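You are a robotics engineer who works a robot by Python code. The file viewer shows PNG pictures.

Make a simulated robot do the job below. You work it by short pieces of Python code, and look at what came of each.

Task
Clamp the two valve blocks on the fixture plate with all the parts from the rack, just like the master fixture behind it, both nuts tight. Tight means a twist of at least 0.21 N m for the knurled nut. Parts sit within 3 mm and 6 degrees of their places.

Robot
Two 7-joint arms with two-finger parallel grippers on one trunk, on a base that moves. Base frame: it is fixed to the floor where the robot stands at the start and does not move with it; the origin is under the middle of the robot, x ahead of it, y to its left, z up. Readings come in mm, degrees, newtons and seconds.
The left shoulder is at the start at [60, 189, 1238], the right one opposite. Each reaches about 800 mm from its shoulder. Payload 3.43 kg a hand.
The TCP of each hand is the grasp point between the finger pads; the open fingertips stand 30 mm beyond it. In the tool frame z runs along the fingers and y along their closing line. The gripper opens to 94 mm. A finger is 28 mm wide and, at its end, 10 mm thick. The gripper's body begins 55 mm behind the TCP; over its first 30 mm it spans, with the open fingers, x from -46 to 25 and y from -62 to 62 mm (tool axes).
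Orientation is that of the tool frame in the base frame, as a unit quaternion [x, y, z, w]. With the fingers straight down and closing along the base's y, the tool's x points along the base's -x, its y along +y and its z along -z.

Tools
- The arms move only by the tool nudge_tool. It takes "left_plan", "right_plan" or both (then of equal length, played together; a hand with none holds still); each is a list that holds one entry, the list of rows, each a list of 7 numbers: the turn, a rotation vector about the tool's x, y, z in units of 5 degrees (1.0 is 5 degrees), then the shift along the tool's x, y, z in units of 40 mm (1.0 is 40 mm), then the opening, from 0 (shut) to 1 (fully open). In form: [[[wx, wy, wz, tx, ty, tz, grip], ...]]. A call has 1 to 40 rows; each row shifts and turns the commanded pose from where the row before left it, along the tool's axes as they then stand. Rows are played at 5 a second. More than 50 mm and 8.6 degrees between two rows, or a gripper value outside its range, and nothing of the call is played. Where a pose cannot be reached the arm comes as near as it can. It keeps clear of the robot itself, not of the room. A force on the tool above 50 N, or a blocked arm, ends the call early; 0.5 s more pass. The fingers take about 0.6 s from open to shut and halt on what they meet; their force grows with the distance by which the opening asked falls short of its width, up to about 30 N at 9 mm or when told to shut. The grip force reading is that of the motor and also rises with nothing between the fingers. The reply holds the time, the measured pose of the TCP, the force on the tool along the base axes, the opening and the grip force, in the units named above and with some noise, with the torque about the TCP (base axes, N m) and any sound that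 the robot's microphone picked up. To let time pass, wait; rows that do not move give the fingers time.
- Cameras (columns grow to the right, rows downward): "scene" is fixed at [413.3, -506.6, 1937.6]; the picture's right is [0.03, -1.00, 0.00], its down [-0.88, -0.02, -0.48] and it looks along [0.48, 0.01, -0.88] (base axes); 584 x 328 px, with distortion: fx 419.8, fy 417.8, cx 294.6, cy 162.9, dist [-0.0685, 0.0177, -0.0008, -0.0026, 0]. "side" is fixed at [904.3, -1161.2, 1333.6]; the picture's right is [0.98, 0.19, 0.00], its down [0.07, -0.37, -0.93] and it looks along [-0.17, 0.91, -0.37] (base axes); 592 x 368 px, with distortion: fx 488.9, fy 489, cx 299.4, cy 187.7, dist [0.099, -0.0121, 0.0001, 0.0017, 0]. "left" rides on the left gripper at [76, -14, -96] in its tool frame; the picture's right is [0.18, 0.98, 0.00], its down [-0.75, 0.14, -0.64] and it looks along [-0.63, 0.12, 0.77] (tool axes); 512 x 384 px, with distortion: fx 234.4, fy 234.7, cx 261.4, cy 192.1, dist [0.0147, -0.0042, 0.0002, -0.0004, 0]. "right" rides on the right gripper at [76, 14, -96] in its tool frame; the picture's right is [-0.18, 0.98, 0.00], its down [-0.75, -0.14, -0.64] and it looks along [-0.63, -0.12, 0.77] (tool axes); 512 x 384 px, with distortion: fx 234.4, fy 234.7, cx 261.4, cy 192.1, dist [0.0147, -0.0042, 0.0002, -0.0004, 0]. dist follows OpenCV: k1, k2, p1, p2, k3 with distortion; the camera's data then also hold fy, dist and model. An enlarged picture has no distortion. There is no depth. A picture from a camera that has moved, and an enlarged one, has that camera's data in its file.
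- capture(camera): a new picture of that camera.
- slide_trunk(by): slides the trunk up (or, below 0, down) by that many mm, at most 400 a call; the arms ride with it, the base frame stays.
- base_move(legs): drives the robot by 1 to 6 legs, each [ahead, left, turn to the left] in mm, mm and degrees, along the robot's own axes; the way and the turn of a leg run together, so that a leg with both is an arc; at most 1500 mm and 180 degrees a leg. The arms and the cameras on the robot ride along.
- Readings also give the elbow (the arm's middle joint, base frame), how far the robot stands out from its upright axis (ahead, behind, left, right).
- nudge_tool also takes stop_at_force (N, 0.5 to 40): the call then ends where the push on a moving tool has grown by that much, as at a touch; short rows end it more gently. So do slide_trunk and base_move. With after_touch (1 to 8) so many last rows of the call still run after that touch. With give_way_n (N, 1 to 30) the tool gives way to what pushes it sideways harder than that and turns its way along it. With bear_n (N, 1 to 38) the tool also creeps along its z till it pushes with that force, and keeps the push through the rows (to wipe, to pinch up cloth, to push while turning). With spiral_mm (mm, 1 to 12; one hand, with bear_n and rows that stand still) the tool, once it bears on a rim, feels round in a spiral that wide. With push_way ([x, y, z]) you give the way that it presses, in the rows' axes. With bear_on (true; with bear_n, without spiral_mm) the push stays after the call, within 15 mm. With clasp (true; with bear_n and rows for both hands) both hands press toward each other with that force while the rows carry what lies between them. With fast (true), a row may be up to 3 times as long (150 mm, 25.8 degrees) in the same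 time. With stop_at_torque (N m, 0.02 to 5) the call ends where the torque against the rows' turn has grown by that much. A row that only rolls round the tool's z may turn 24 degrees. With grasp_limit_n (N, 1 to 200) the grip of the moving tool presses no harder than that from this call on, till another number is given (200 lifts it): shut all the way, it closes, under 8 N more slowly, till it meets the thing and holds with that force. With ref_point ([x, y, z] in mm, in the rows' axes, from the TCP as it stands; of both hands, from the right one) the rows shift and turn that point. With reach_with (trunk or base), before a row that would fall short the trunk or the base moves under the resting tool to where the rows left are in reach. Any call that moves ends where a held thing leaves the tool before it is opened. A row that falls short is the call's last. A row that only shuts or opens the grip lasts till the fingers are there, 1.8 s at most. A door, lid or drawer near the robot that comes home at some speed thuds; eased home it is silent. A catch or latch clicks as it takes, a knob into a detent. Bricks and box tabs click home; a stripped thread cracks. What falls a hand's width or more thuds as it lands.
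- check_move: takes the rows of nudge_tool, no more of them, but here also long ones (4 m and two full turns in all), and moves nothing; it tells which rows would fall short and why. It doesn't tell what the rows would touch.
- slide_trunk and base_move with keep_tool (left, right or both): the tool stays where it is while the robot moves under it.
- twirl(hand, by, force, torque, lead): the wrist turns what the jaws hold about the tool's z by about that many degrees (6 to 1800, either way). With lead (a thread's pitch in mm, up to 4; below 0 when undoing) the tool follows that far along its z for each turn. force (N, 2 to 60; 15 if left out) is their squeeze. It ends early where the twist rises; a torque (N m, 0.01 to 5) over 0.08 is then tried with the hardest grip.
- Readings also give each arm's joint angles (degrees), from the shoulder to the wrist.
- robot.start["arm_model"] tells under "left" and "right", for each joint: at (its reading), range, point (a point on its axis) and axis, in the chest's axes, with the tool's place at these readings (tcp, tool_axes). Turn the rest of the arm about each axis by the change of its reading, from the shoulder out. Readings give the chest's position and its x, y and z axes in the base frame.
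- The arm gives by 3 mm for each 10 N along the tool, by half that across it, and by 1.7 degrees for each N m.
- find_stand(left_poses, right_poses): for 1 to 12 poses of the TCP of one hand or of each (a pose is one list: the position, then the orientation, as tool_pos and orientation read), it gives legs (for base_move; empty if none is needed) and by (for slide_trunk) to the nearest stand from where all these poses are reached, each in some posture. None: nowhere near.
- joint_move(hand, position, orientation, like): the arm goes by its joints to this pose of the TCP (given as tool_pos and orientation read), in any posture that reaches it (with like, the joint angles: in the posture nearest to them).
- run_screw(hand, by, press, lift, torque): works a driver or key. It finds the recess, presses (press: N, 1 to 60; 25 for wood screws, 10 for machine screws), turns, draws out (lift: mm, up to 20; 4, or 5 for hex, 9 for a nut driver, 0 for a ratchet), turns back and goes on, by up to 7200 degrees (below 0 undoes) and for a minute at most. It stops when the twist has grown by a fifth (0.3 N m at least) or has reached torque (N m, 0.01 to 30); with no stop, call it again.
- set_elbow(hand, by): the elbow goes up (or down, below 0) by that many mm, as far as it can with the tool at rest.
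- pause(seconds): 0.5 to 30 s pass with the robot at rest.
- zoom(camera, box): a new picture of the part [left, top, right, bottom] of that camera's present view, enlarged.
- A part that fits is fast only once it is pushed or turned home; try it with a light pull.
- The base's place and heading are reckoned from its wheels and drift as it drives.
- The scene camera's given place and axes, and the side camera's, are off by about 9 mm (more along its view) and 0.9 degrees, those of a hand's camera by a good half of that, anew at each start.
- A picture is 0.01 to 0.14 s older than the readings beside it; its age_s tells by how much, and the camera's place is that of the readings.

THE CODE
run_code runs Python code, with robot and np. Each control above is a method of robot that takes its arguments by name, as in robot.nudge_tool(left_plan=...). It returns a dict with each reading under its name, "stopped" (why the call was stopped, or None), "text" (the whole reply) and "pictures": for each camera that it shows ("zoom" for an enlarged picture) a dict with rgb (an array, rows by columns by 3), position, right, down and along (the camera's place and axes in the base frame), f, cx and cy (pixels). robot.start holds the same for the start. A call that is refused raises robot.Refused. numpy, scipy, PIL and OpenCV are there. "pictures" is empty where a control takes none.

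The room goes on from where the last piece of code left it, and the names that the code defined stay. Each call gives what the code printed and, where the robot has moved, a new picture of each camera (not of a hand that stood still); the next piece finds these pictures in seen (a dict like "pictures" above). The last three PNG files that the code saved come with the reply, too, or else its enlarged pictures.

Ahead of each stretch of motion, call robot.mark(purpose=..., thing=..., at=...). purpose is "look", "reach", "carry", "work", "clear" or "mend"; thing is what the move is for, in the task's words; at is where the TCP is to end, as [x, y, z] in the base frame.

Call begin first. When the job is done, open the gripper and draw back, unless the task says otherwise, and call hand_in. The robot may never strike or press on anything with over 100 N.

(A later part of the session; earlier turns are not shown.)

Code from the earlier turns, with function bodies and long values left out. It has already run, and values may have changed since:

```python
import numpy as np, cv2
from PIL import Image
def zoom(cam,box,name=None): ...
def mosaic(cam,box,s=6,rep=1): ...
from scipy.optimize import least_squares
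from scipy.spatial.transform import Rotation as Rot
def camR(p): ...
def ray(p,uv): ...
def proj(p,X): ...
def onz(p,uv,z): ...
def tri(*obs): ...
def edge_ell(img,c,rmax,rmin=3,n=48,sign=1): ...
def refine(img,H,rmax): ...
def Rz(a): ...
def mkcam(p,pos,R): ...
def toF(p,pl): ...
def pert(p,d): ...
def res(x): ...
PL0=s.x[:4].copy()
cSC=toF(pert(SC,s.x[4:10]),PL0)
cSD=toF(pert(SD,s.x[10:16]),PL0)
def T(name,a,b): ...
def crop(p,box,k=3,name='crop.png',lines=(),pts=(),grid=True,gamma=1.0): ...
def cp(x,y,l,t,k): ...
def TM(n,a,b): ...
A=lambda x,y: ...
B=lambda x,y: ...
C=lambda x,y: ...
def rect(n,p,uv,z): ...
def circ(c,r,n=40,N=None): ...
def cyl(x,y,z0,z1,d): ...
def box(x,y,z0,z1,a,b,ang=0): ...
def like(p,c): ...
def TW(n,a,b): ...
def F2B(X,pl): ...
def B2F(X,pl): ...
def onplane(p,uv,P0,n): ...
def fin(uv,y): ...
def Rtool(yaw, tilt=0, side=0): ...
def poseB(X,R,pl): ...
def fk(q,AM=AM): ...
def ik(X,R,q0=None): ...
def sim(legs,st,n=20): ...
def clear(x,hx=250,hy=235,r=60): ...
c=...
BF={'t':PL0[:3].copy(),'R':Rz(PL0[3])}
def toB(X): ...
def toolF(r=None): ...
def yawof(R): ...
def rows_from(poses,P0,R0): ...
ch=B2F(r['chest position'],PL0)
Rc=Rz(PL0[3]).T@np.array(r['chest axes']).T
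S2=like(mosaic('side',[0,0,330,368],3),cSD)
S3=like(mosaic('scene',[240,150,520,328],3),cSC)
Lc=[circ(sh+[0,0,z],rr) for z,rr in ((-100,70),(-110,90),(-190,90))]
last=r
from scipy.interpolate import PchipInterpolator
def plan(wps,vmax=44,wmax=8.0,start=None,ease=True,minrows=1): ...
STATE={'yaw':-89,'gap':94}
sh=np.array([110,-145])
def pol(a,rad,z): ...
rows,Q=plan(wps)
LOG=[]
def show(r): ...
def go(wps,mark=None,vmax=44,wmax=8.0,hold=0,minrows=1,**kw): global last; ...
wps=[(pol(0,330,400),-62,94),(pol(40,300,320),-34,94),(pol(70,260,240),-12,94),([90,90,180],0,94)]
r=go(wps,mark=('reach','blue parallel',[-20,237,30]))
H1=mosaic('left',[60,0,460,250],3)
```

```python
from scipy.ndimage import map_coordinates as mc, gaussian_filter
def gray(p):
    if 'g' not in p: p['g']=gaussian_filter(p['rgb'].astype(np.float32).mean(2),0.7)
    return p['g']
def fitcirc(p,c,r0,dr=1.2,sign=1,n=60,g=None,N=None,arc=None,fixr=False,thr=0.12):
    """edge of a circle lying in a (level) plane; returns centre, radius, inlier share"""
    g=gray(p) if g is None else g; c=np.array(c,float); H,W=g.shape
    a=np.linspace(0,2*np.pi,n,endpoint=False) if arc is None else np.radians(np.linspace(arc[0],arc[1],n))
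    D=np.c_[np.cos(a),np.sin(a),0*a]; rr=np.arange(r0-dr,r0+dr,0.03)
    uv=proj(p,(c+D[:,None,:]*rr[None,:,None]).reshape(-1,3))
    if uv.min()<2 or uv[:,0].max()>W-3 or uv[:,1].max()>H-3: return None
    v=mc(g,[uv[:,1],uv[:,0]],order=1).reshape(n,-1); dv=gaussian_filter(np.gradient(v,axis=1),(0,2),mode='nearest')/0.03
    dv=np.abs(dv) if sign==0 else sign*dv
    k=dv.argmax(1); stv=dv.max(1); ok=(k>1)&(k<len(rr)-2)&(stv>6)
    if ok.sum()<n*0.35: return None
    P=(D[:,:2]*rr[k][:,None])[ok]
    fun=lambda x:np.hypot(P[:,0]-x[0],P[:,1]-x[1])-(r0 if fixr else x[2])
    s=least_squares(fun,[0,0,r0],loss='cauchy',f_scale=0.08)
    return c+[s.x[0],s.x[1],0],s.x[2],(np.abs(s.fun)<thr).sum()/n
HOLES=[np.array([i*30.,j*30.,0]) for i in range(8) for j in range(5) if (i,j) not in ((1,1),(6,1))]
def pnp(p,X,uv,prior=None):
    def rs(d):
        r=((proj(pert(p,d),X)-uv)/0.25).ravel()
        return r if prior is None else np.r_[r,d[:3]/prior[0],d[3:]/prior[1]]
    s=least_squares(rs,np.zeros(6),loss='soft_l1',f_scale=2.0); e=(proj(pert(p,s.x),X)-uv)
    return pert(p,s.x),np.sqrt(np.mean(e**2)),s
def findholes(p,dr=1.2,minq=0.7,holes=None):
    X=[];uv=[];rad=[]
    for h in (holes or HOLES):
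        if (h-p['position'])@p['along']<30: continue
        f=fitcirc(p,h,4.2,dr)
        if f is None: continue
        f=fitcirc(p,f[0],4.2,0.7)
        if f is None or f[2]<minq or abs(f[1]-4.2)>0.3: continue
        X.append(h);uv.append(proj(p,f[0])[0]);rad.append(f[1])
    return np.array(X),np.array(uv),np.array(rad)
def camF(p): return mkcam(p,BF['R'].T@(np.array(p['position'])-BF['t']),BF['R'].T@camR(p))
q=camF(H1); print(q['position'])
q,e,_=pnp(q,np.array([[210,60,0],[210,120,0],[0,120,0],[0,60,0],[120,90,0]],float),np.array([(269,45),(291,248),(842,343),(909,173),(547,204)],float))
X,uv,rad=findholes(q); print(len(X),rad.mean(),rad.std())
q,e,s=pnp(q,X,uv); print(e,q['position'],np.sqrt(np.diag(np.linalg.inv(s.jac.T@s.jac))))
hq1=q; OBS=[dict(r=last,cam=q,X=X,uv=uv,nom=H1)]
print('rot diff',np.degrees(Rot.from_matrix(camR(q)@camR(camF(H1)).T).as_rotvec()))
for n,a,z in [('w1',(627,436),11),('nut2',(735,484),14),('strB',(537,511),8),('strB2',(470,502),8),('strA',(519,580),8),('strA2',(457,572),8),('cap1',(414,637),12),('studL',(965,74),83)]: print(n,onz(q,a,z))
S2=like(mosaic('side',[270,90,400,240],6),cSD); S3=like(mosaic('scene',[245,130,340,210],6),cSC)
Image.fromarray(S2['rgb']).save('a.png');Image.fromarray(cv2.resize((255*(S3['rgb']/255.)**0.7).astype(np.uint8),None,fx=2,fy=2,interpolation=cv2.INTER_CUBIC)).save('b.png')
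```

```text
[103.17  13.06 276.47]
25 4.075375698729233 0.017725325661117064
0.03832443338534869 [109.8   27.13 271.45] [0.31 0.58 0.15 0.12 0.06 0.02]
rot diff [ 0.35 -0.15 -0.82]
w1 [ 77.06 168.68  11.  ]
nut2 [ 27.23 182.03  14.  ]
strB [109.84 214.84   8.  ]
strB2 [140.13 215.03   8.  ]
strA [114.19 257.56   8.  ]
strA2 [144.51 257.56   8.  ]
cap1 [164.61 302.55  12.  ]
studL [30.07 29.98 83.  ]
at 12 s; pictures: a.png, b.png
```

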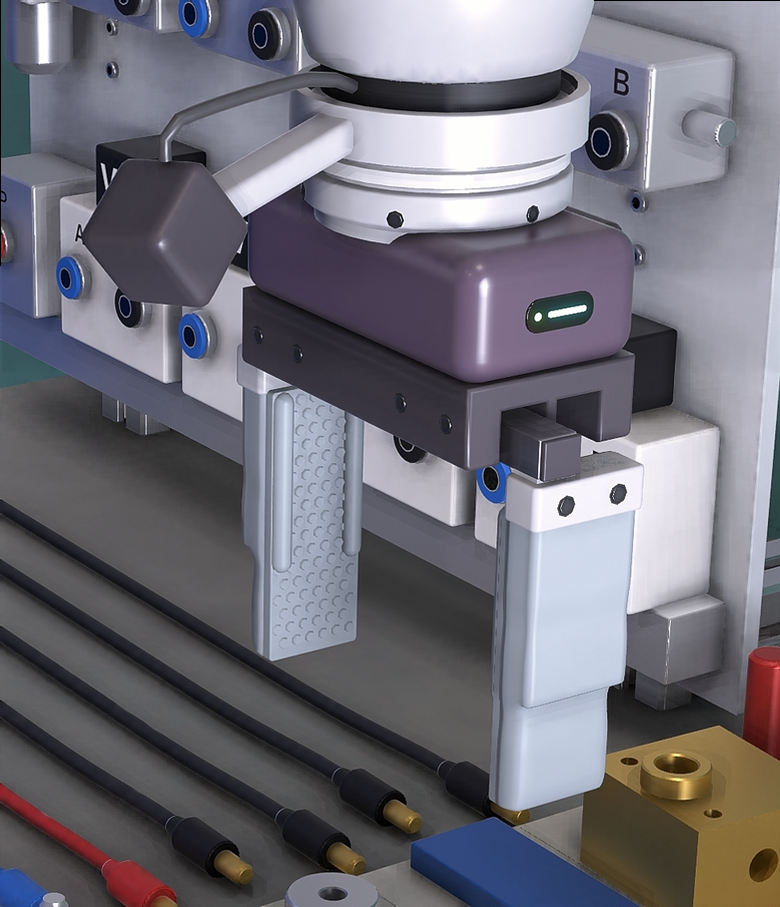

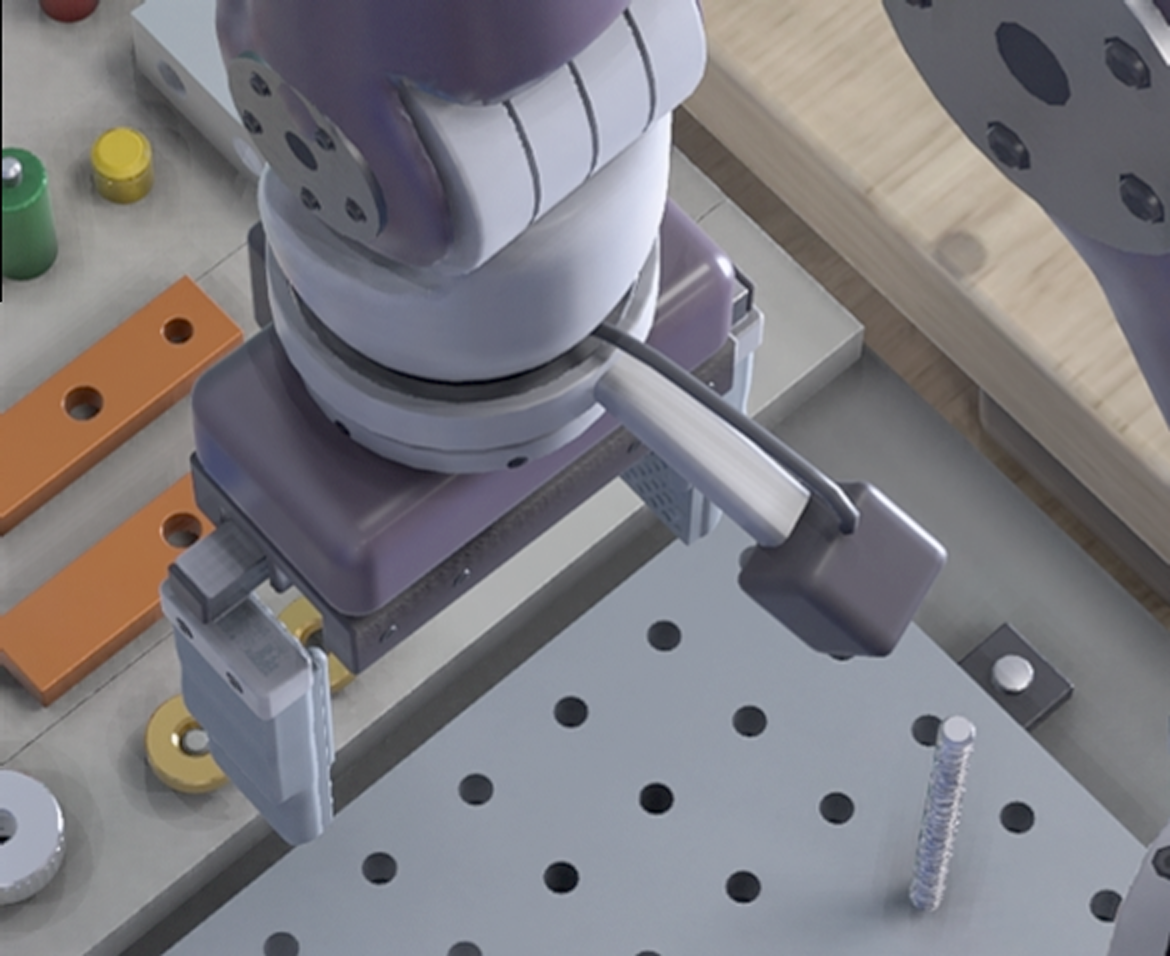

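```python
H2=like(mosaic('left',[40,200,480,310],3),hq1)
Image.fromarray((255*(H2['rgb']/255.)**0.7).astype(np.uint8)).save('c.png')
print(H2['cx'],H2['cy'],H2['f'])
crop(S2,[230,300,660,830],2.5,'a.png')
a=crop(hq1,[270,300,400,500],5,None);b=crop(hq1,[780,400,910,600],5,None);Image.fromarray(np.hstack([a,b])).save('b.png')
```

```text
663.0 4.0 707.2
at 12 s; pictures: c.png, a.png, b.png
```

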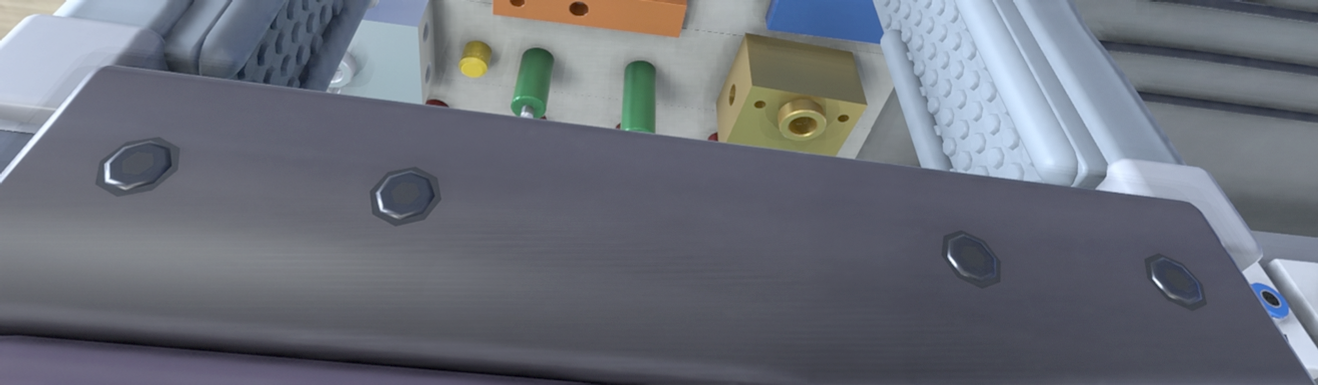

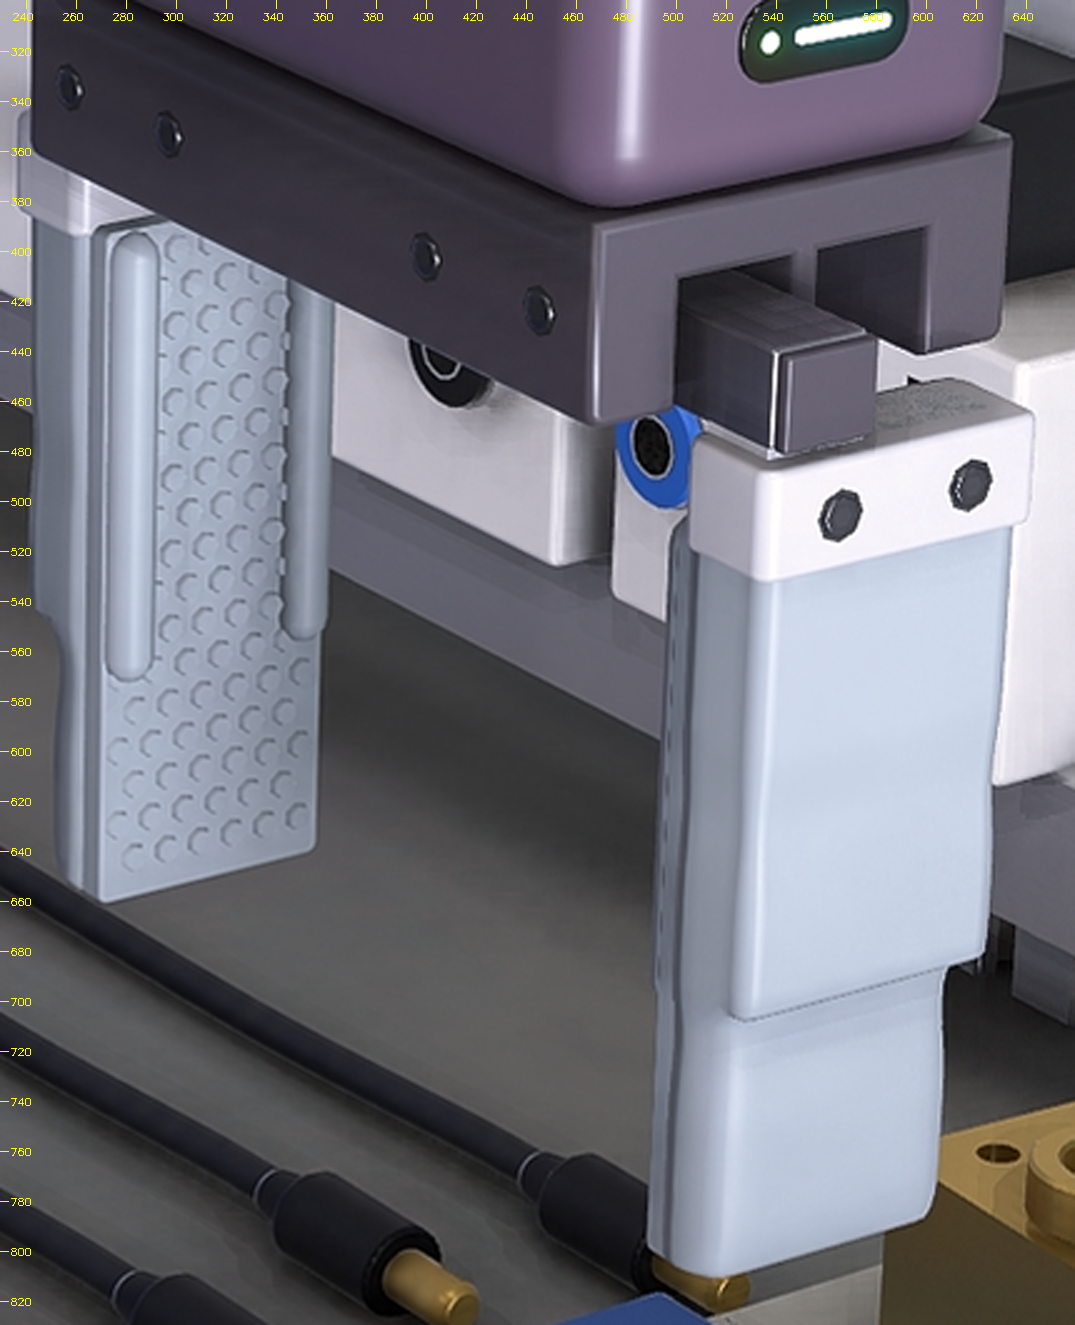

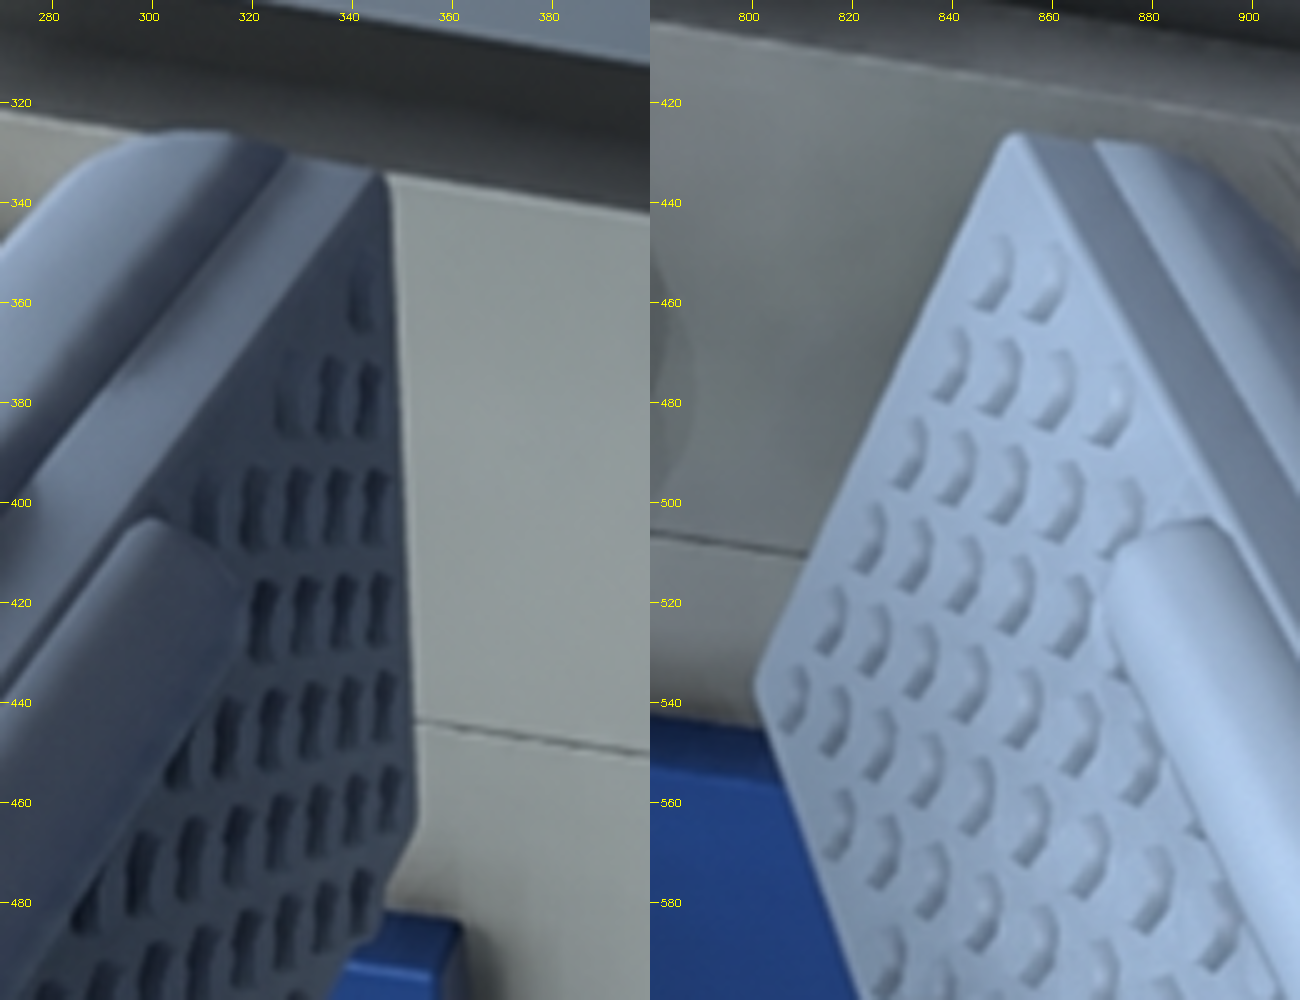

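```python
A=lambda x,y:cp(x,y,230,300,2.5); Bl=lambda x,y:cp(x,y,270,300,5); Br=lambda x,y:cp(x-650,y,780,400,5)
pairs={'tip+y+x':(Br(1014,126),A(102,904)),'tip+y-x':(Br(750,688),A(316,851)),'tip-y+x':(Bl(388,170),A(648,1246)),
's1':((138,166),A(539,310)),'s2':((405,196),A(426,256)),'s3':((972,259),A(169,133)),'s4':((1176,282),A(70,87))}
PT={}
for k,(a,b) in pairs.items():
    X,e=tri(((H2 if k[0]=='s' else hq1),a),(S2,b)); PT[k]=X; print(k,X,round(e,2))
print('scene check',tri((hq1,Bl(388,170)),(S3,(690/2,544/2))))
def rs(x):
    R=Rot.from_rotvec(np.radians(x[3:6])).as_matrix()@Rtool(0); P=x[:3]; w,hy,sx,sz,s1,s2=x[6:]
    M={'tip+y+x':(w,hy,30),'tip+y-x':(-w,hy,30),'tip-y+x':(w,-hy,30),'s1':(sx,-s1,sz),'s2':(sx,-s2,sz),'s3':(sx,s2,sz),'s4':(sx,s1,sz)}
    r=[]
    for k,(a,b) in pairs.items():
        X=P+R@np.array(M[k]); c=(H2 if k[0]=='s' else hq1)
        r+=list((proj(c,X)[0]-a)/(1.5 if k[0]=='s' else .7))+list((proj(S2,X)[0]-b)/0.7)
    r+=list((proj(hq1,P+R@np.array([-w,-hy,30]))[0]-Bl(420,822))/0.7)
    r+=list((x[3:5]-np.array([0.3,-0.15]))/0.4)
    return np.array(r)
s=least_squares(rs,[97,103,175,0,0,0,14,47,25,-65,44,24]); print(s.x,s.fun.round(1))
Rt=Rot.from_rotvec(np.radians(s.x[3:6])).as_matrix()@Rtool(0); Pt=s.x[:3]
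print('cam in tool',Rt.T@(hq1['position']-Pt), (Rt.T@camR(hq1)).T)
```

```text
tip+y+x [ 51.49  84.92 147.47] 0.22
tip+y-x [ 52.02 112.74 147.32] 0.04
tip-y+x [147.35  82.71 147.95] 0.19
s1 [138.73  72.29 241.96] 0.09
s2 [120.94  72.75 241.94] 0.09
s3 [ 77.24  74.06 241.76] 0.12
s4 [ 58.58  75.05 241.35] 0.08
scene check (array([146.06,  80.56, 152.67]), np.float64(0.25377219733179346))
[ 99.76  97.59 177.67  -0.11  -0.03  -1.31  13.8   47.87  24.45 -64.16  39.6   21.75] [-1.4  1.3 -1.2 -0.5 -0.1 -0.9 -0.5 -0.7  0.1  0.2 -1.5  1.8  0.   0.8  0.2  0.8  0.3  0.6 -0.3  0.7 -0.1  0.5 -1.2  0.6 -0.7  0.2 -1.2 -0.1 -0.8
  1.  -1.   0.3]
cam in tool [ 70.38 -11.71 -93.65] [[ 0.19  0.98  0.  ]
 [-0.75  0.15 -0.65]
 [-0.64  0.12  0.76]]
at 12 s; pictures: none, as the robot has not moved
```

```python
HE={'t':Rt.T@(hq1['position']-Pt),'R':Rt.T@camR(hq1)}; HE0={k:v.copy() for k,v in HE.items()}
Rr=Rot.from_quat(last['left_orientation']).as_matrix(); Pr=np.array(last['left_tool_pos'])
print('mount',Rr.T@(H1['position']-Pr),np.round((Rr.T@camR(H1)).T,4).tolist())
yB=yawof(Rr); ang=yB-yawof(Rt); BF['R']=Rz(ang); BF['t']=Pr-BF['R']@Pt; print(ang,BF['t'],toolF())
def predcam(p,r=None,T=None):
    P,R=T if T is not None else toolF(r); return mkcam(p,P+R@HE['t'],R@HE['R'])
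def cam2tool(q):
    R=camR(q)@HE['R'].T; return np.array(q['position'])-R@HE['t'],R
PARL=(-19.6,237.0,0.3); PARR=(230.0,237.4,0.3)
r=go([([PARL[0],PARL[1],85],0,94)],mark=('reach','blue parallel',[PARL[0],PARL[1],30]))
H=predcam(mosaic('left',[100,0,420,240],3))
Rr=Rot.from_quat(last['left_orientation']).as_matrix(); Pr=np.array(last['left_tool_pos']); c=robot.capture(camera='left')['pictures']['left']
print('mount',Rr.T@(c['position']-Pr),np.round((Rr.T@camR(c)).T,4).tolist())
L=box(PARL[0],PARL[1],-2,8,80,36,PARL[2])+cyl(-34.85,169.8,3,14,30)+cyl(27.4,181.8,3,14,30)+box(-1,296.8,-2,36,60,56,-3.5)
crop(H,[0,0,2000,2000],1,'a.png',lines=L,grid=False)
```

```text
mount [ 76.27 -14.12 -96.12] [[0.1849, 0.9828, -0.0009], [-0.7529, 0.1411, -0.6428], [-0.6316, 0.1195, 0.766]]
-45.76706840685168 [ 695.09 -478.1   868.13] (array([ 99.76,  97.59, 177.67]), array([[-0.02, -1.  ,  0.  ],
       [-1.  ,  0.02, -0.  ],
       [ 0.  , -0.  , -1.  ]]))
t 14.6 tcp [-20.01 237.64  83.47] yaw 0.18 tilt 0.11 side 0.04 F [-0.42 -0.43 -0.6 ] T [-0.01  0.01  0.02] gap 94.2 grip 0.0 | stopped: None
    ["left joints allow a turn about the tool's z of: [150.0, -190.0]"]
mount [ 75.34 -14.42 -93.53] [[0.1848, 0.9828, -0.0008], [-0.7533, 0.1411, -0.6424], [-0.6312, 0.1193, 0.7664]]
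at 15 s; pictures: scene, left, side, a.png
```

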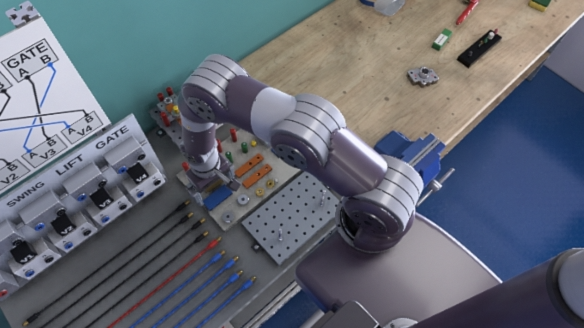

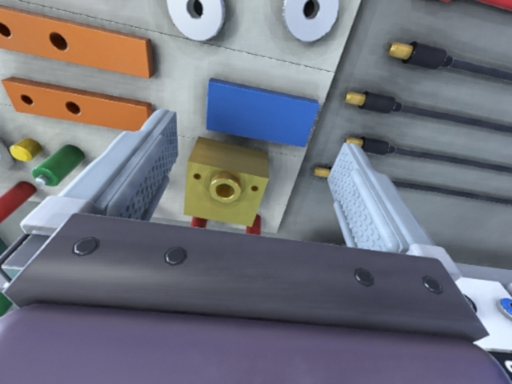

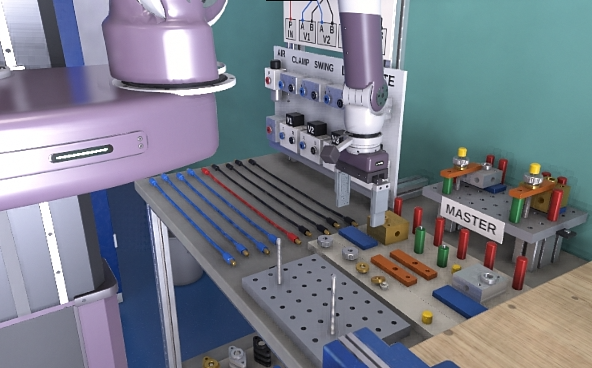

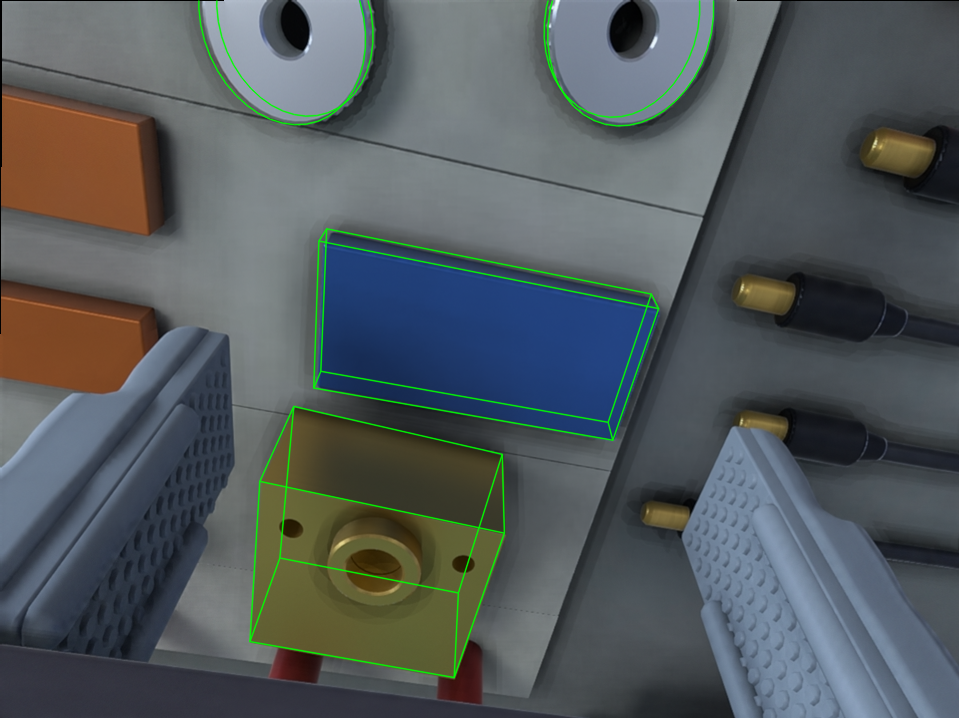

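```python
MN={'t':np.array([76.,-14.,-96.]),'R':np.array([[0.18485,0.9828,-0.00085],[-0.7531,0.1411,-0.6426],[-0.6314,0.1194,0.7662]]).T}
U,_,Vt=np.linalg.svd(MN['R']); MN['R']=U@Vt
def reptool(p):
    R=camR(p)@MN['R'].T; P=np.array(p['position'])-R@MN['t']; return BF['R'].T@(P-BF['t']),BF['R'].T@R
print('from camera',reptool(c)[0],'reply',toolF()[0],'seen',reptool(seen['left'])[0], 'first',reptool(H1)[0])
def colimg(p):
    if 'c' not in p: p['c']=gaussian_filter(np.sqrt(p['rgb'].astype(np.float32)/255)*255,(0.8,0.8,0))
    return p['c']
def seg(a,b,step=2.0,trim=2.0):
    a=np.array(a,float);b=np.array(b,float);L=np.linalg.norm(b-a);d=(b-a)/L
    t=np.arange(trim,L-trim+1e-6,step); return a+np.outer(t,d),np.tile(d,(len(t),1))
def arc(c,r,a0=0,a1=360,n=40):
    a=np.radians(np.linspace(a0,a1,n,endpoint=(a1-a0)<360)); return np.array(c,float)+r*np.c_[np.cos(a),np.sin(a),0*a],np.c_[-np.sin(a),np.cos(a),0*a]
def cat(*S): return np.vstack([s[0] for s in S]),np.vstack([s[1] for s in S])
def toprect(x,y,z,a,b,ang=0,step=2.0):
    P=np.array([[-a,-b,0],[a,-b,0],[a,b,0],[-a,b,0],[-a,-b,0]])/2@Rz(ang).T+[x,y,z]
    return [seg(P[i],P[i+1],step) for i in range(4)]
def edges(p,X,D,w,minstr=2.0):
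    c=colimg(p);uv=proj(p,X);t=proj(p,X+D*0.1)-uv;t/=np.linalg.norm(t,axis=1)[:,None];n=np.c_[-t[:,1],t[:,0]]
    s=np.arange(-w,w+0.01,0.25); S=uv[:,None,:]+n[:,None,:]*s[None,:,None]
    H_,W_=c.shape[:2]; inside=(S.min((1,2))>3)&(S[...,0].max(1)<W_-4)&(S[...,1].max(1)<H_-4)
    v=np.stack([mc(c[...,k],[S[...,1],S[...,0]],order=1) for k in range(3)],-1)
    g=np.linalg.norm(gaussian_filter(np.gradient(v,axis=1),(0,2,0),mode='nearest'),axis=2)*4
    k=g.argmax(1); ok=inside&(k>0)&(k<len(s)-1)&(g.max(1)>minstr)
    return uv+n*s[k][:,None],n,ok
def fitmodel(fn,x0,ws=(8,4,2.5),prior=None,fs=0.5):
    """fn(x) -> list of (camera, points, tangents)"""
    x=np.array(x0,float);x0=x.copy()
    for w in ws:
        M=[edges(p,X,D,w) for p,X,D in fn(x)]
        def rs(x):
            r=np.concatenate([((proj(p,X)-m[0])*m[1]).sum(1)[m[2]] for (p,X,D),m in zip(fn(x),M)])
            return r if prior is None else np.r_[r,(x-x0)/prior*0.5]
        s=least_squares(rs,x,loss='cauchy',f_scale=fs*max(1,w/3)); x=s.x
    n=sum(len(m[2]) for m in M); e=s.fun[:len(s.fun)-(0 if prior is None else len(x))]
    return x,round(float((np.abs(e)<1).sum()/n),2)
E=cat(*toprect(PARL[0],PARL[1],8,79.6,35.6,PARL[2])[1:],*toprect(-1,296.8,36,60,56,-3.5),arc((-34.85,169.8,14),14.7,30,150),arc((27.5,181.7,14),14.7,30,150))
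x,q=fitmodel(lambda x:[(pert(H,np.r_[x,0,0,0]),*E)],[0,0,0]); print(x,q)
```

```text
from camera [-19.57 238.28  80.98] reply [-20.01 237.64  83.47] seen [-19.57 238.28  80.98] first [ 99.86  97.35 177.8 ]
[ 0.51  0.42 -0.9 ] 0.8
at 15 s; pictures: none, as the robot has not moved
```

```python
print(last['chest position'],last['left_joint angles'])
for k in range(3):
    r=robot.pause(seconds=0.5); c=robot.capture(camera='left')['pictures']['left']
    print(toolF(r)[0],reptool(c)[0],r['chest position'],r['chest axes'][2],r['left_joint angles'],r['left_force'])
last=r
H=predcam(mosaic('left',[100,0,420,240],3))
x,q=fitmodel(lambda x:[(pert(H,np.r_[x,0,0,0]),*E)],[0,0,0]); print(x,q,toolF()[0]+x)
```

```text
[490.7, -739.3, 1337.7] [108.3, 62.1, 15.6, 89.4, 0.3, 12.8, -18.3]
[-20.08 237.85  83.37] [-19.62 238.47  80.86] [490.7, -739.2, 1337.7] [0.0005, 0.0012, 1.0] [108.3, 62.1, 15.5, 89.4, 0.3, 12.8, -18.3] [0.8, 0.1, 0.0]
[-20.08 237.85  83.37] [-19.62 238.47  80.86] [490.7, -739.2, 1337.7] [0.0005, 0.0012, 1.0] [108.3, 62.1, 15.5, 89.4, 0.3, 12.8, -18.3] [0.5, -0.3, 0.5]
[-20.01 237.78  83.37] [-19.63 238.47  80.86] [490.7, -739.3, 1337.7] [0.0005, 0.0012, 1.0] [108.3, 62.1, 15.5, 89.4, 0.3, 12.8, -18.3] [-0.8, -0.4, -0.5]
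[ 0.52  0.43 -0.82] 0.81 [-19.48 238.2   82.55]
at 16 s; pictures: scene, side, 156_zoom.png, 157_zoom.png, 158_zoom.png
```

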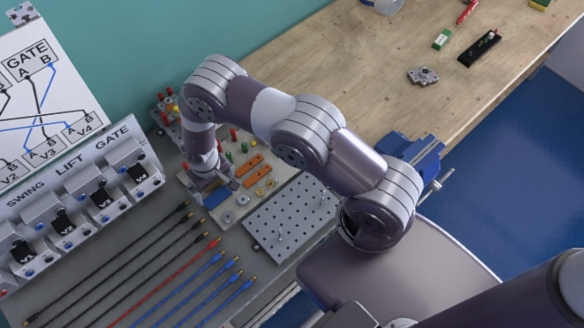

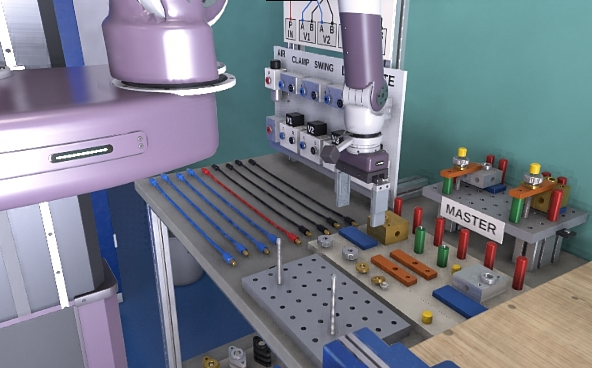

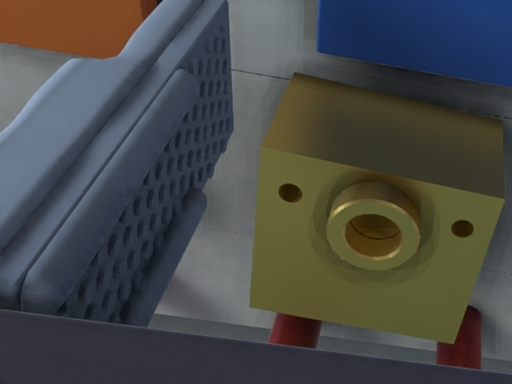

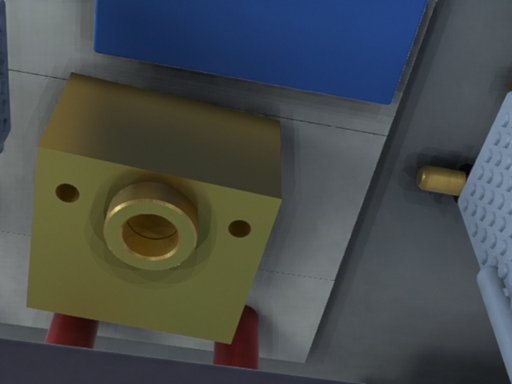

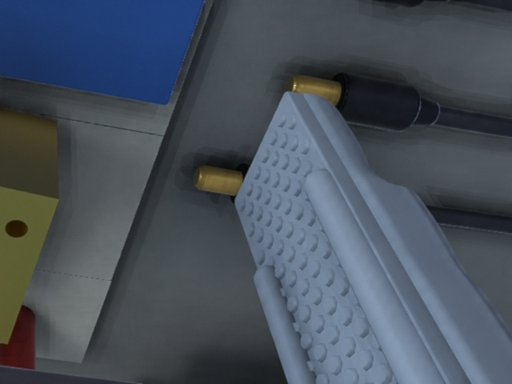

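```python
def view(c,cam,X,half=(50,40),s=6):
    """sharp picture of fixed camera round point X (plate frame); half size in raw px"""
    f0={'side':(488.9,299.4,187.7),'scene':(419.8,294.6,162.9)}[cam]
    k=camR(c).T@(np.array(X,float)-c['position']); x=f0[0]*k[0]/k[2]+f0[1]; y=f0[0]*k[1]/k[2]+f0[2]
    return like(mosaic(cam,[x-half[0],y-half[1],x+half[0],y+half[1]],s),c)
def toolL(T,gap):
    P,R=T; L=[]; h=gap/2+0.8
    for sg in (1,-1): L.append(np.array([[13.8,sg*h,0],[13.8,sg*h,30],[-13.8,sg*h,30],[-13.8,sg*h,0]])@R.T+P)
    for y in (39.6,21.75,-21.75,-39.6): L.append(np.array([[24.45,y+2.3*np.cos(a),-64.16+2.3*np.sin(a)] for a in np.linspace(0,2*np.pi,13)])@R.T+P)
    return L
T=reptool(c); V=view(cSD,'side',T[0]+[0,0,20],(35,45))
uv=proj(V,T[0]+[0,0,20])[0]
crop(V,[uv[0]-200,uv[1]-230,uv[0]+200,uv[1]+250],2.2,'a.png',lines=toolL(T,94.2),grid=False)
```

```text
at 16 s; pictures: a.png
```

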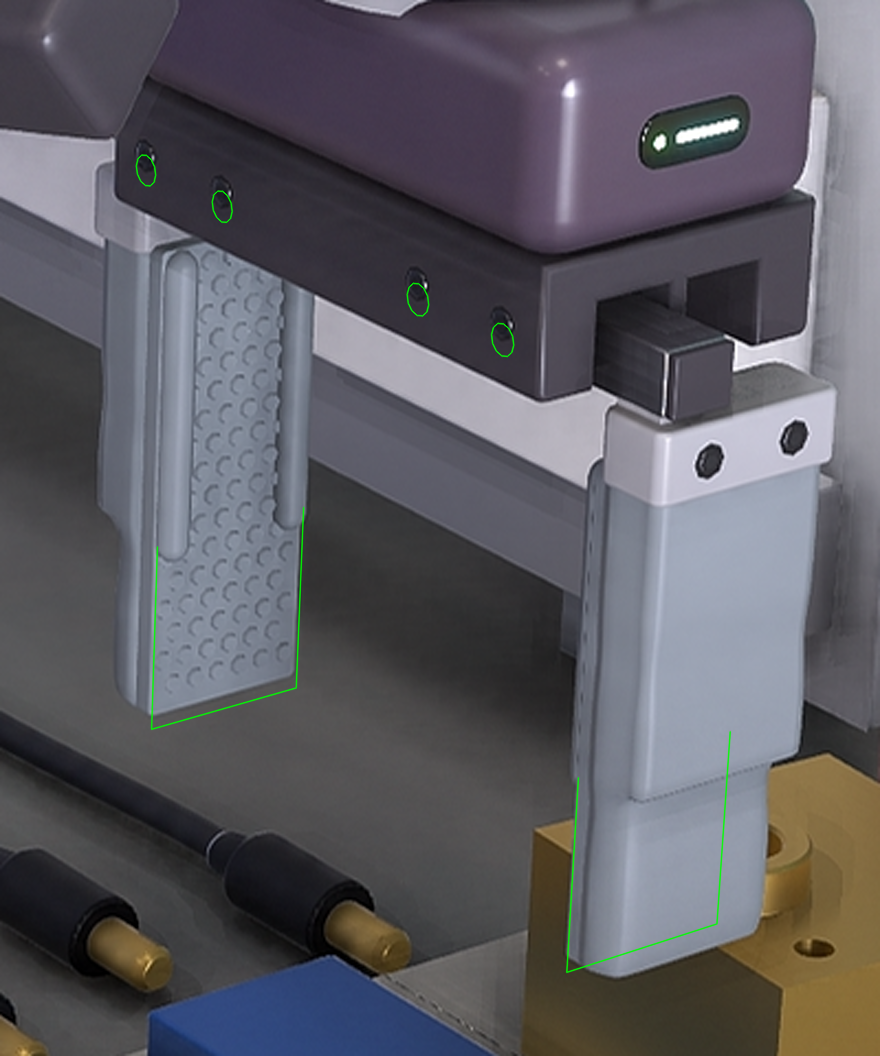

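```python
BIAS=[]   # (reported pos, yaw, position bias, rotation bias)
def addbias(T,r=None):
    P,R=toolF(r); BIAS.append((P,yawof(R),T[0]-P,Rot.from_matrix(T[1]@R.T).as_rotvec()))
def biasat(P,yaw):
    d=np.array([np.sum((b[0]-P)**2)+((yaw-b[1]+180)%360-180)**2*0.5 for b in BIAS]); age=np.arange(len(BIAS))[::-1]
    w=1/(d+25+age*5)**1.5; w/=w.sum()
    return sum(wi*b[2] for wi,b in zip(w,BIAS)),sum(wi*b[3] for wi,b in zip(w,BIAS))
def cur(r=None):
    P,R=toolF(r); b,w=biasat(P,yawof(R)); return P+b,Rot.from_rotvec(w).as_matrix()@R
addbias((Pt,Rt),OBS[0]['r']); addbias((toolF()[0]+x,toolF()[1]))
def show(r):
    P,R=cur(r); f=BF['R'].T@np.array(r['left_force']); tq=BF['R'].T@np.array(r['left_wrist_torque'])
    e=Rot.from_matrix(Rtool(yawof(R)).T@R).as_euler('YXZ',degrees=True)
    print('t',r['clock'],'tcp',P,'ang %.2f %.2f %.2f'%(yawof(R),-e[0],e[1]),'F',f.round(1),'T',tq,'gap',r['left_finger_gap'],'grip',r['left_grasp_force'],'|',r['stopped'])
    known=('clock','left_','right_','trunk travel','robot x','stands out','chest ','left joints allow')
    ex=[l for l in r['text'].split('\n') if not l.startswith(known)]
    if ex: print('   ',ex)
def after(r,yaw=None,gap=None):
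    global last
    last=r; y=yawof(toolF()[1]); ref=STATE['yaw'] if yaw is None else yaw
    STATE['yaw']=y+360*np.round((ref-y)/360)
    if gap is not None: STATE['gap']=gap
    LOG.append(r['text']); show(r); return r
def mark(p,t,X): robot.mark(purpose=p,thing=t,at=[float(round(v,1)) for v in toB(X)])
def go(wps,mk=None,vmax=44,wmax=8.0,hold=0,minrows=1,then=None,start=None,dry=False,**kw):
    rows,Q=plan(wps,vmax=vmax,wmax=wmax,minrows=minrows,start=start or cur())
    rows+= [[0,0,0,0,0,0,rows[-1][6]]]*hold
    if then is not None: rows+=[[0,0,0,0,0,0,then/94.]]
    if dry: print(Q.round(1)); print(robot.check_move(left_plan=[rows])['text']); return
    if mk: mark(mk[0],mk[1],mk[2] if len(mk)>2 else wps[-1][0])
    return after(robot.nudge_tool(left_plan=[rows],**kw),Q[-1][3],wps[-1][2] if then is None else then)
def grip(g,**kw): return after(robot.nudge_tool(left_plan=[[[0,0,0,0,0,0,g/94.]]],**kw),gap=g)
def hc(box=(60,0,460,250),s=3): return predcam(mosaic('left',list(box),s),T=cur())
def loc(H,dr=1.8,add=True,minn=6):
    q=H
    for it in range(2):
        X,uv,rad=findholes(q,dr if it==0 else 1.0)
        if len(X)<minn: print('few holes',len(X)); return H
        q,e,s=pnp(H,X,uv,prior=(3.,0.25))
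    T=cam2tool(q); P,R=cur(); 
    print('holes',len(X),'rms %.2f'%e,'true',T[0],'off',T[0]-P,'rot',np.degrees(Rot.from_matrix(T[1]@R.T).as_rotvec()))
    if add: addbias(T); OBS.append(dict(r=last,X=X,uv=uv,cam={k:v for k,v in q.items() if k not in('rgb','g','c')}))
    return q
r=go([([PARL[0],PARL[1],30.5],PARL[2],94)],mk=('reach','blue parallel'),vmax=25,then=0)
if 75<r['left_finger_gap']<81:
    r=go([([PARL[0],PARL[1]-2,62],0,0),([10,170,85],0,0),([45,100,66],0,0),([45,90,48],0,0)],mk=('carry','blue parallel',[45,90,32.5]))
    H=loc(hc())
    P,R=cam2tool(H)
    crop(H,[0,0,2000,2000],1,'a.png',lines=box(P[0],P[1],P[2]-32.5,P[2]-22.5,80,36,yawof(R)),grid=False)
```

```text
t 18.1 tcp [-18.9  236.79  32.26] ang 0.18 -0.21 -0.09 F [-0.6  0.3 -0.1] T [-0.05  0.05 -0.04] gap 79.4 grip 29.9 | None
t 19.8 tcp [44.94 92.57 48.05] ang 0.18 0.07 -0.00 F [-0.4  0.6  0.1] T [0. 0. 0.] gap 79.4 grip 29.6 | None
holes 8 rms 0.04 true [44.49 91.32 49.21] off [-0.46 -1.25  1.17] rot [-0.21 -0.02  0.09]
at 20 s; pictures: scene, left, side, a.png
```

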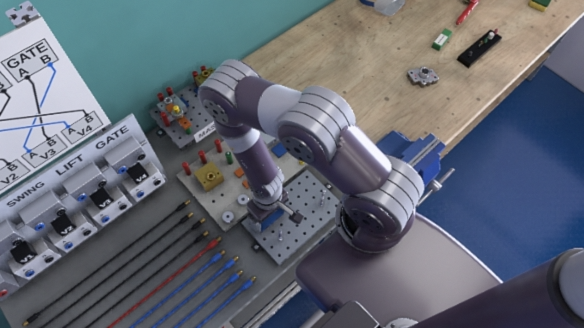

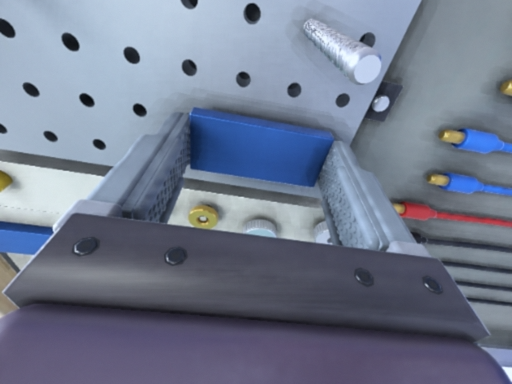

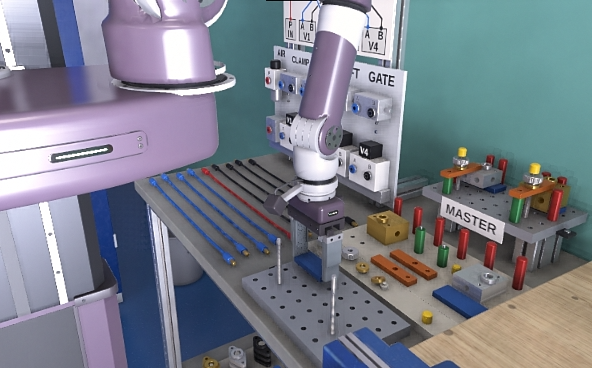

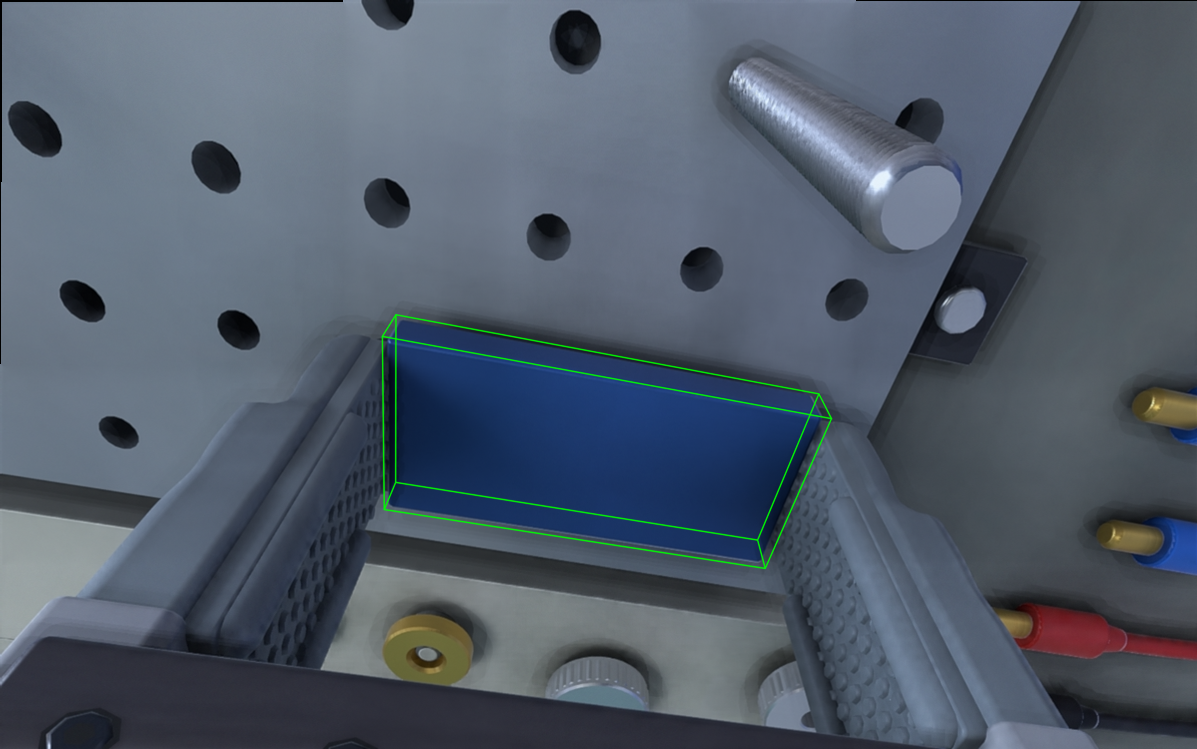

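```python
def parE(x):
    S=toprect(x[0],x[1],x[2],79.4,35.4,x[3]); Sb=toprect(x[0],x[1],x[2]-9.7,80,36,x[3])
    return cat(S[0],S[2],Sb[0])
V=view(cSD,'side',[45,90,25],(45,28))
def parEs(x):
    S=toprect(x[0],x[1],x[2],79.6,35.6,x[3]); Sb=toprect(x[0],x[1],x[2]-9.7,80,36,x[3])
    return cat(Sb[0],S[0])
x,q=fitmodel(lambda x:[(H,*parE(x)),(V,*parEs(x))],[P[0],P[1],P[2]-24,0],prior=np.array([.3,3,3,.5])); print(x,q,x[:3]-P)
uv=proj(V,[45,90,25])[0]; crop(V,[uv[0]-220,uv[1]-150,uv[0]+220,uv[1]+150],2,'a.png',lines=box(x[0],x[1],x[2]-10,x[2],80,36,x[3]),grid=False)
```

```text
[44.49 93.82 21.86  0.51] 0.6 [ -0.     2.49 -27.35]
at 20 s; pictures: a.png
```

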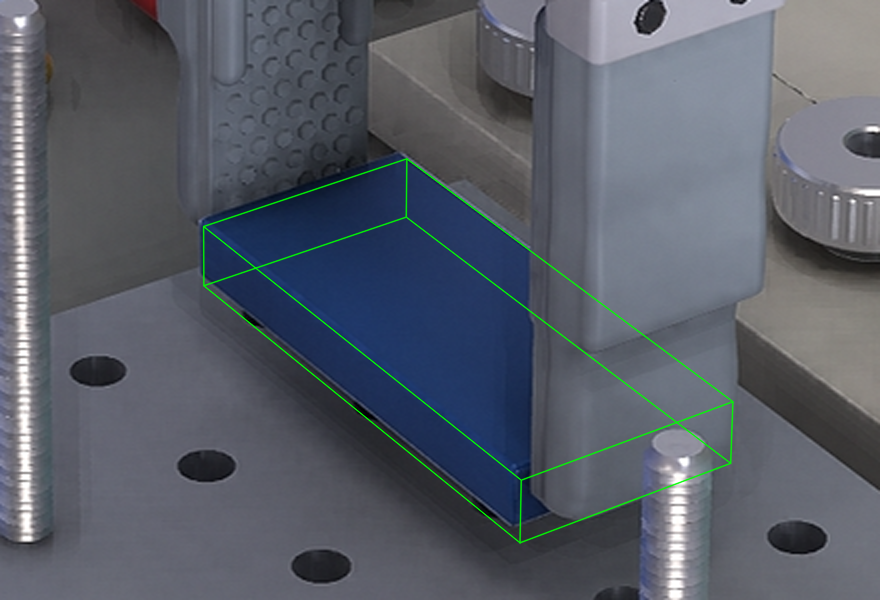

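```python
A=lambda x,y:cp(x,y,int(uv[0]-220),int(uv[1]-150),2)
for a,b in [((824,418),A(199,221)),((815,396),A(200,277)),((388,341),A(512,466)),((400,319),A(514,526)),((762,564),A(403,153))]: print(tri((H,a),(V,b)))
```

```text
(array([ 3.94, 75.24, 22.43]), np.float64(0.037322154927222434))
(array([ 3.31, 75.62, 12.5 ]), np.float64(0.09248892831829511))
(array([84.1 , 75.22, 24.16]), np.float64(0.14861363479129314))
(array([84.29, 75.3 , 14.51]), np.float64(0.14246517188327049))
(array([  3.41, 111.47,  22.33]), np.float64(0.010310257221978378))
at 20 s; pictures: none, as the robot has not moved
```

```python
V=view(cSD,'side',[45,90,65],(45,50)); uv=proj(V,[45,90,65])[0]
crop(V,[uv[0]-220,uv[1]-290,uv[0]+220,uv[1]+290],1.8,'a.png',lines=toolL(cam2tool(H),79.4)+[circ((60,60,0),4.1),circ((90,60,0),4.1),circ((150,90,0),4.1)],grid=False)
print(reptool(robot.capture(camera='left')['pictures']['left'])[0],toolF()[0])
```

```text
[44.86 91.77 49.02] [44.74 92.4  48.37]
at 20 s; pictures: a.png
```

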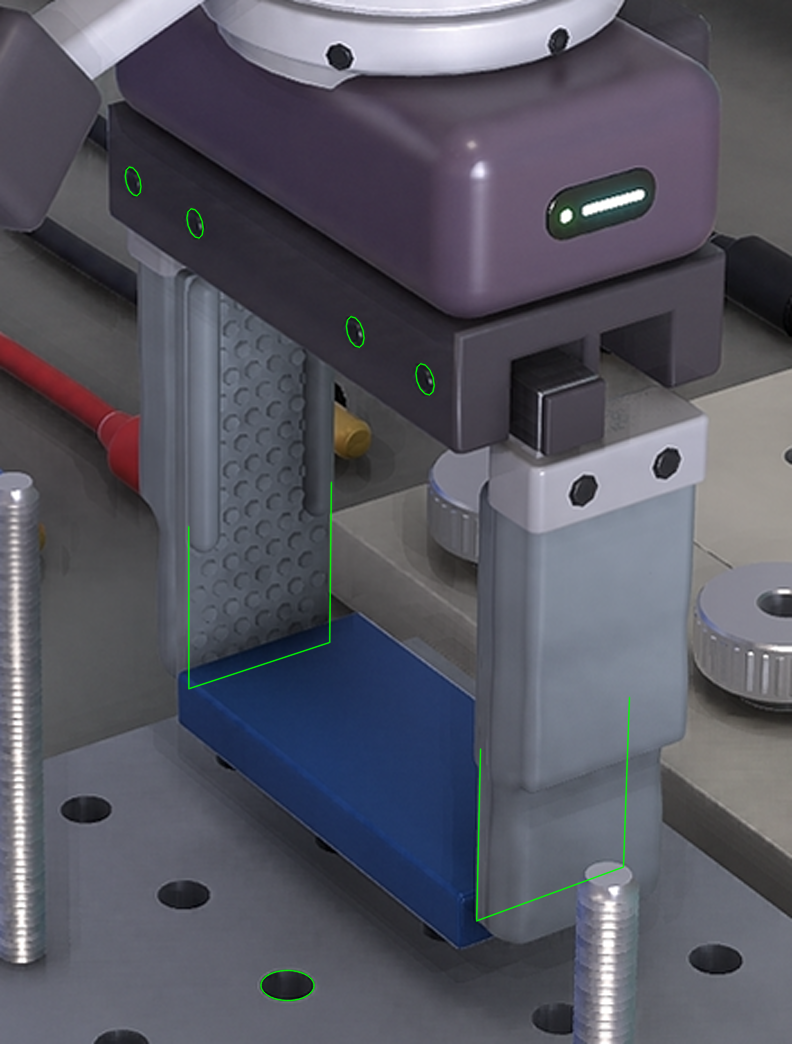

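```python
P,R=cur(); tgt=P+[1.1,-3.3,0]
r=go([([tgt[0],tgt[1],tgt[2]-7],0,0),([tgt[0],tgt[1],tgt[2]-17],0,0)],mk=('carry','blue parallel',[45,88,35]),vmax=4,stop_at_force=4)
H=loc(hc()); V=view(cSD,'side',[45,90,10],(45,28)); uv=proj(V,[45,90,10])[0]
crop(V,[uv[0]-220,uv[1]-150,uv[0]+220,uv[1]+150],2,'a.png',lines=box(45,90,0,10,80,36,0),grid=False)
```

```text
t 20.7 tcp [44.72 89.7  49.61] ang 0.27 -0.21 -0.14 F [ 0.4 -0.6  1. ] T [-0.01  0.04 -0.02] gap 79.4 grip 29.4 | stopped in row 2 (left hand): the force on the tool changed by as much as was asked; the commanded pose now lies on the row's line, as far along as the tool got
    ["stopped in row 2 (left hand): the force on the tool changed by as much as was asked; the commanded pose now lies on the row's line, as far along as the tool got"]
holes 11 rms 0.08 true [45.12 90.98 49.11] off [ 0.4   1.28 -0.5 ] rot [-0.02 -0.14 -0.  ]
at 21 s; pictures: scene, side, a.png
```

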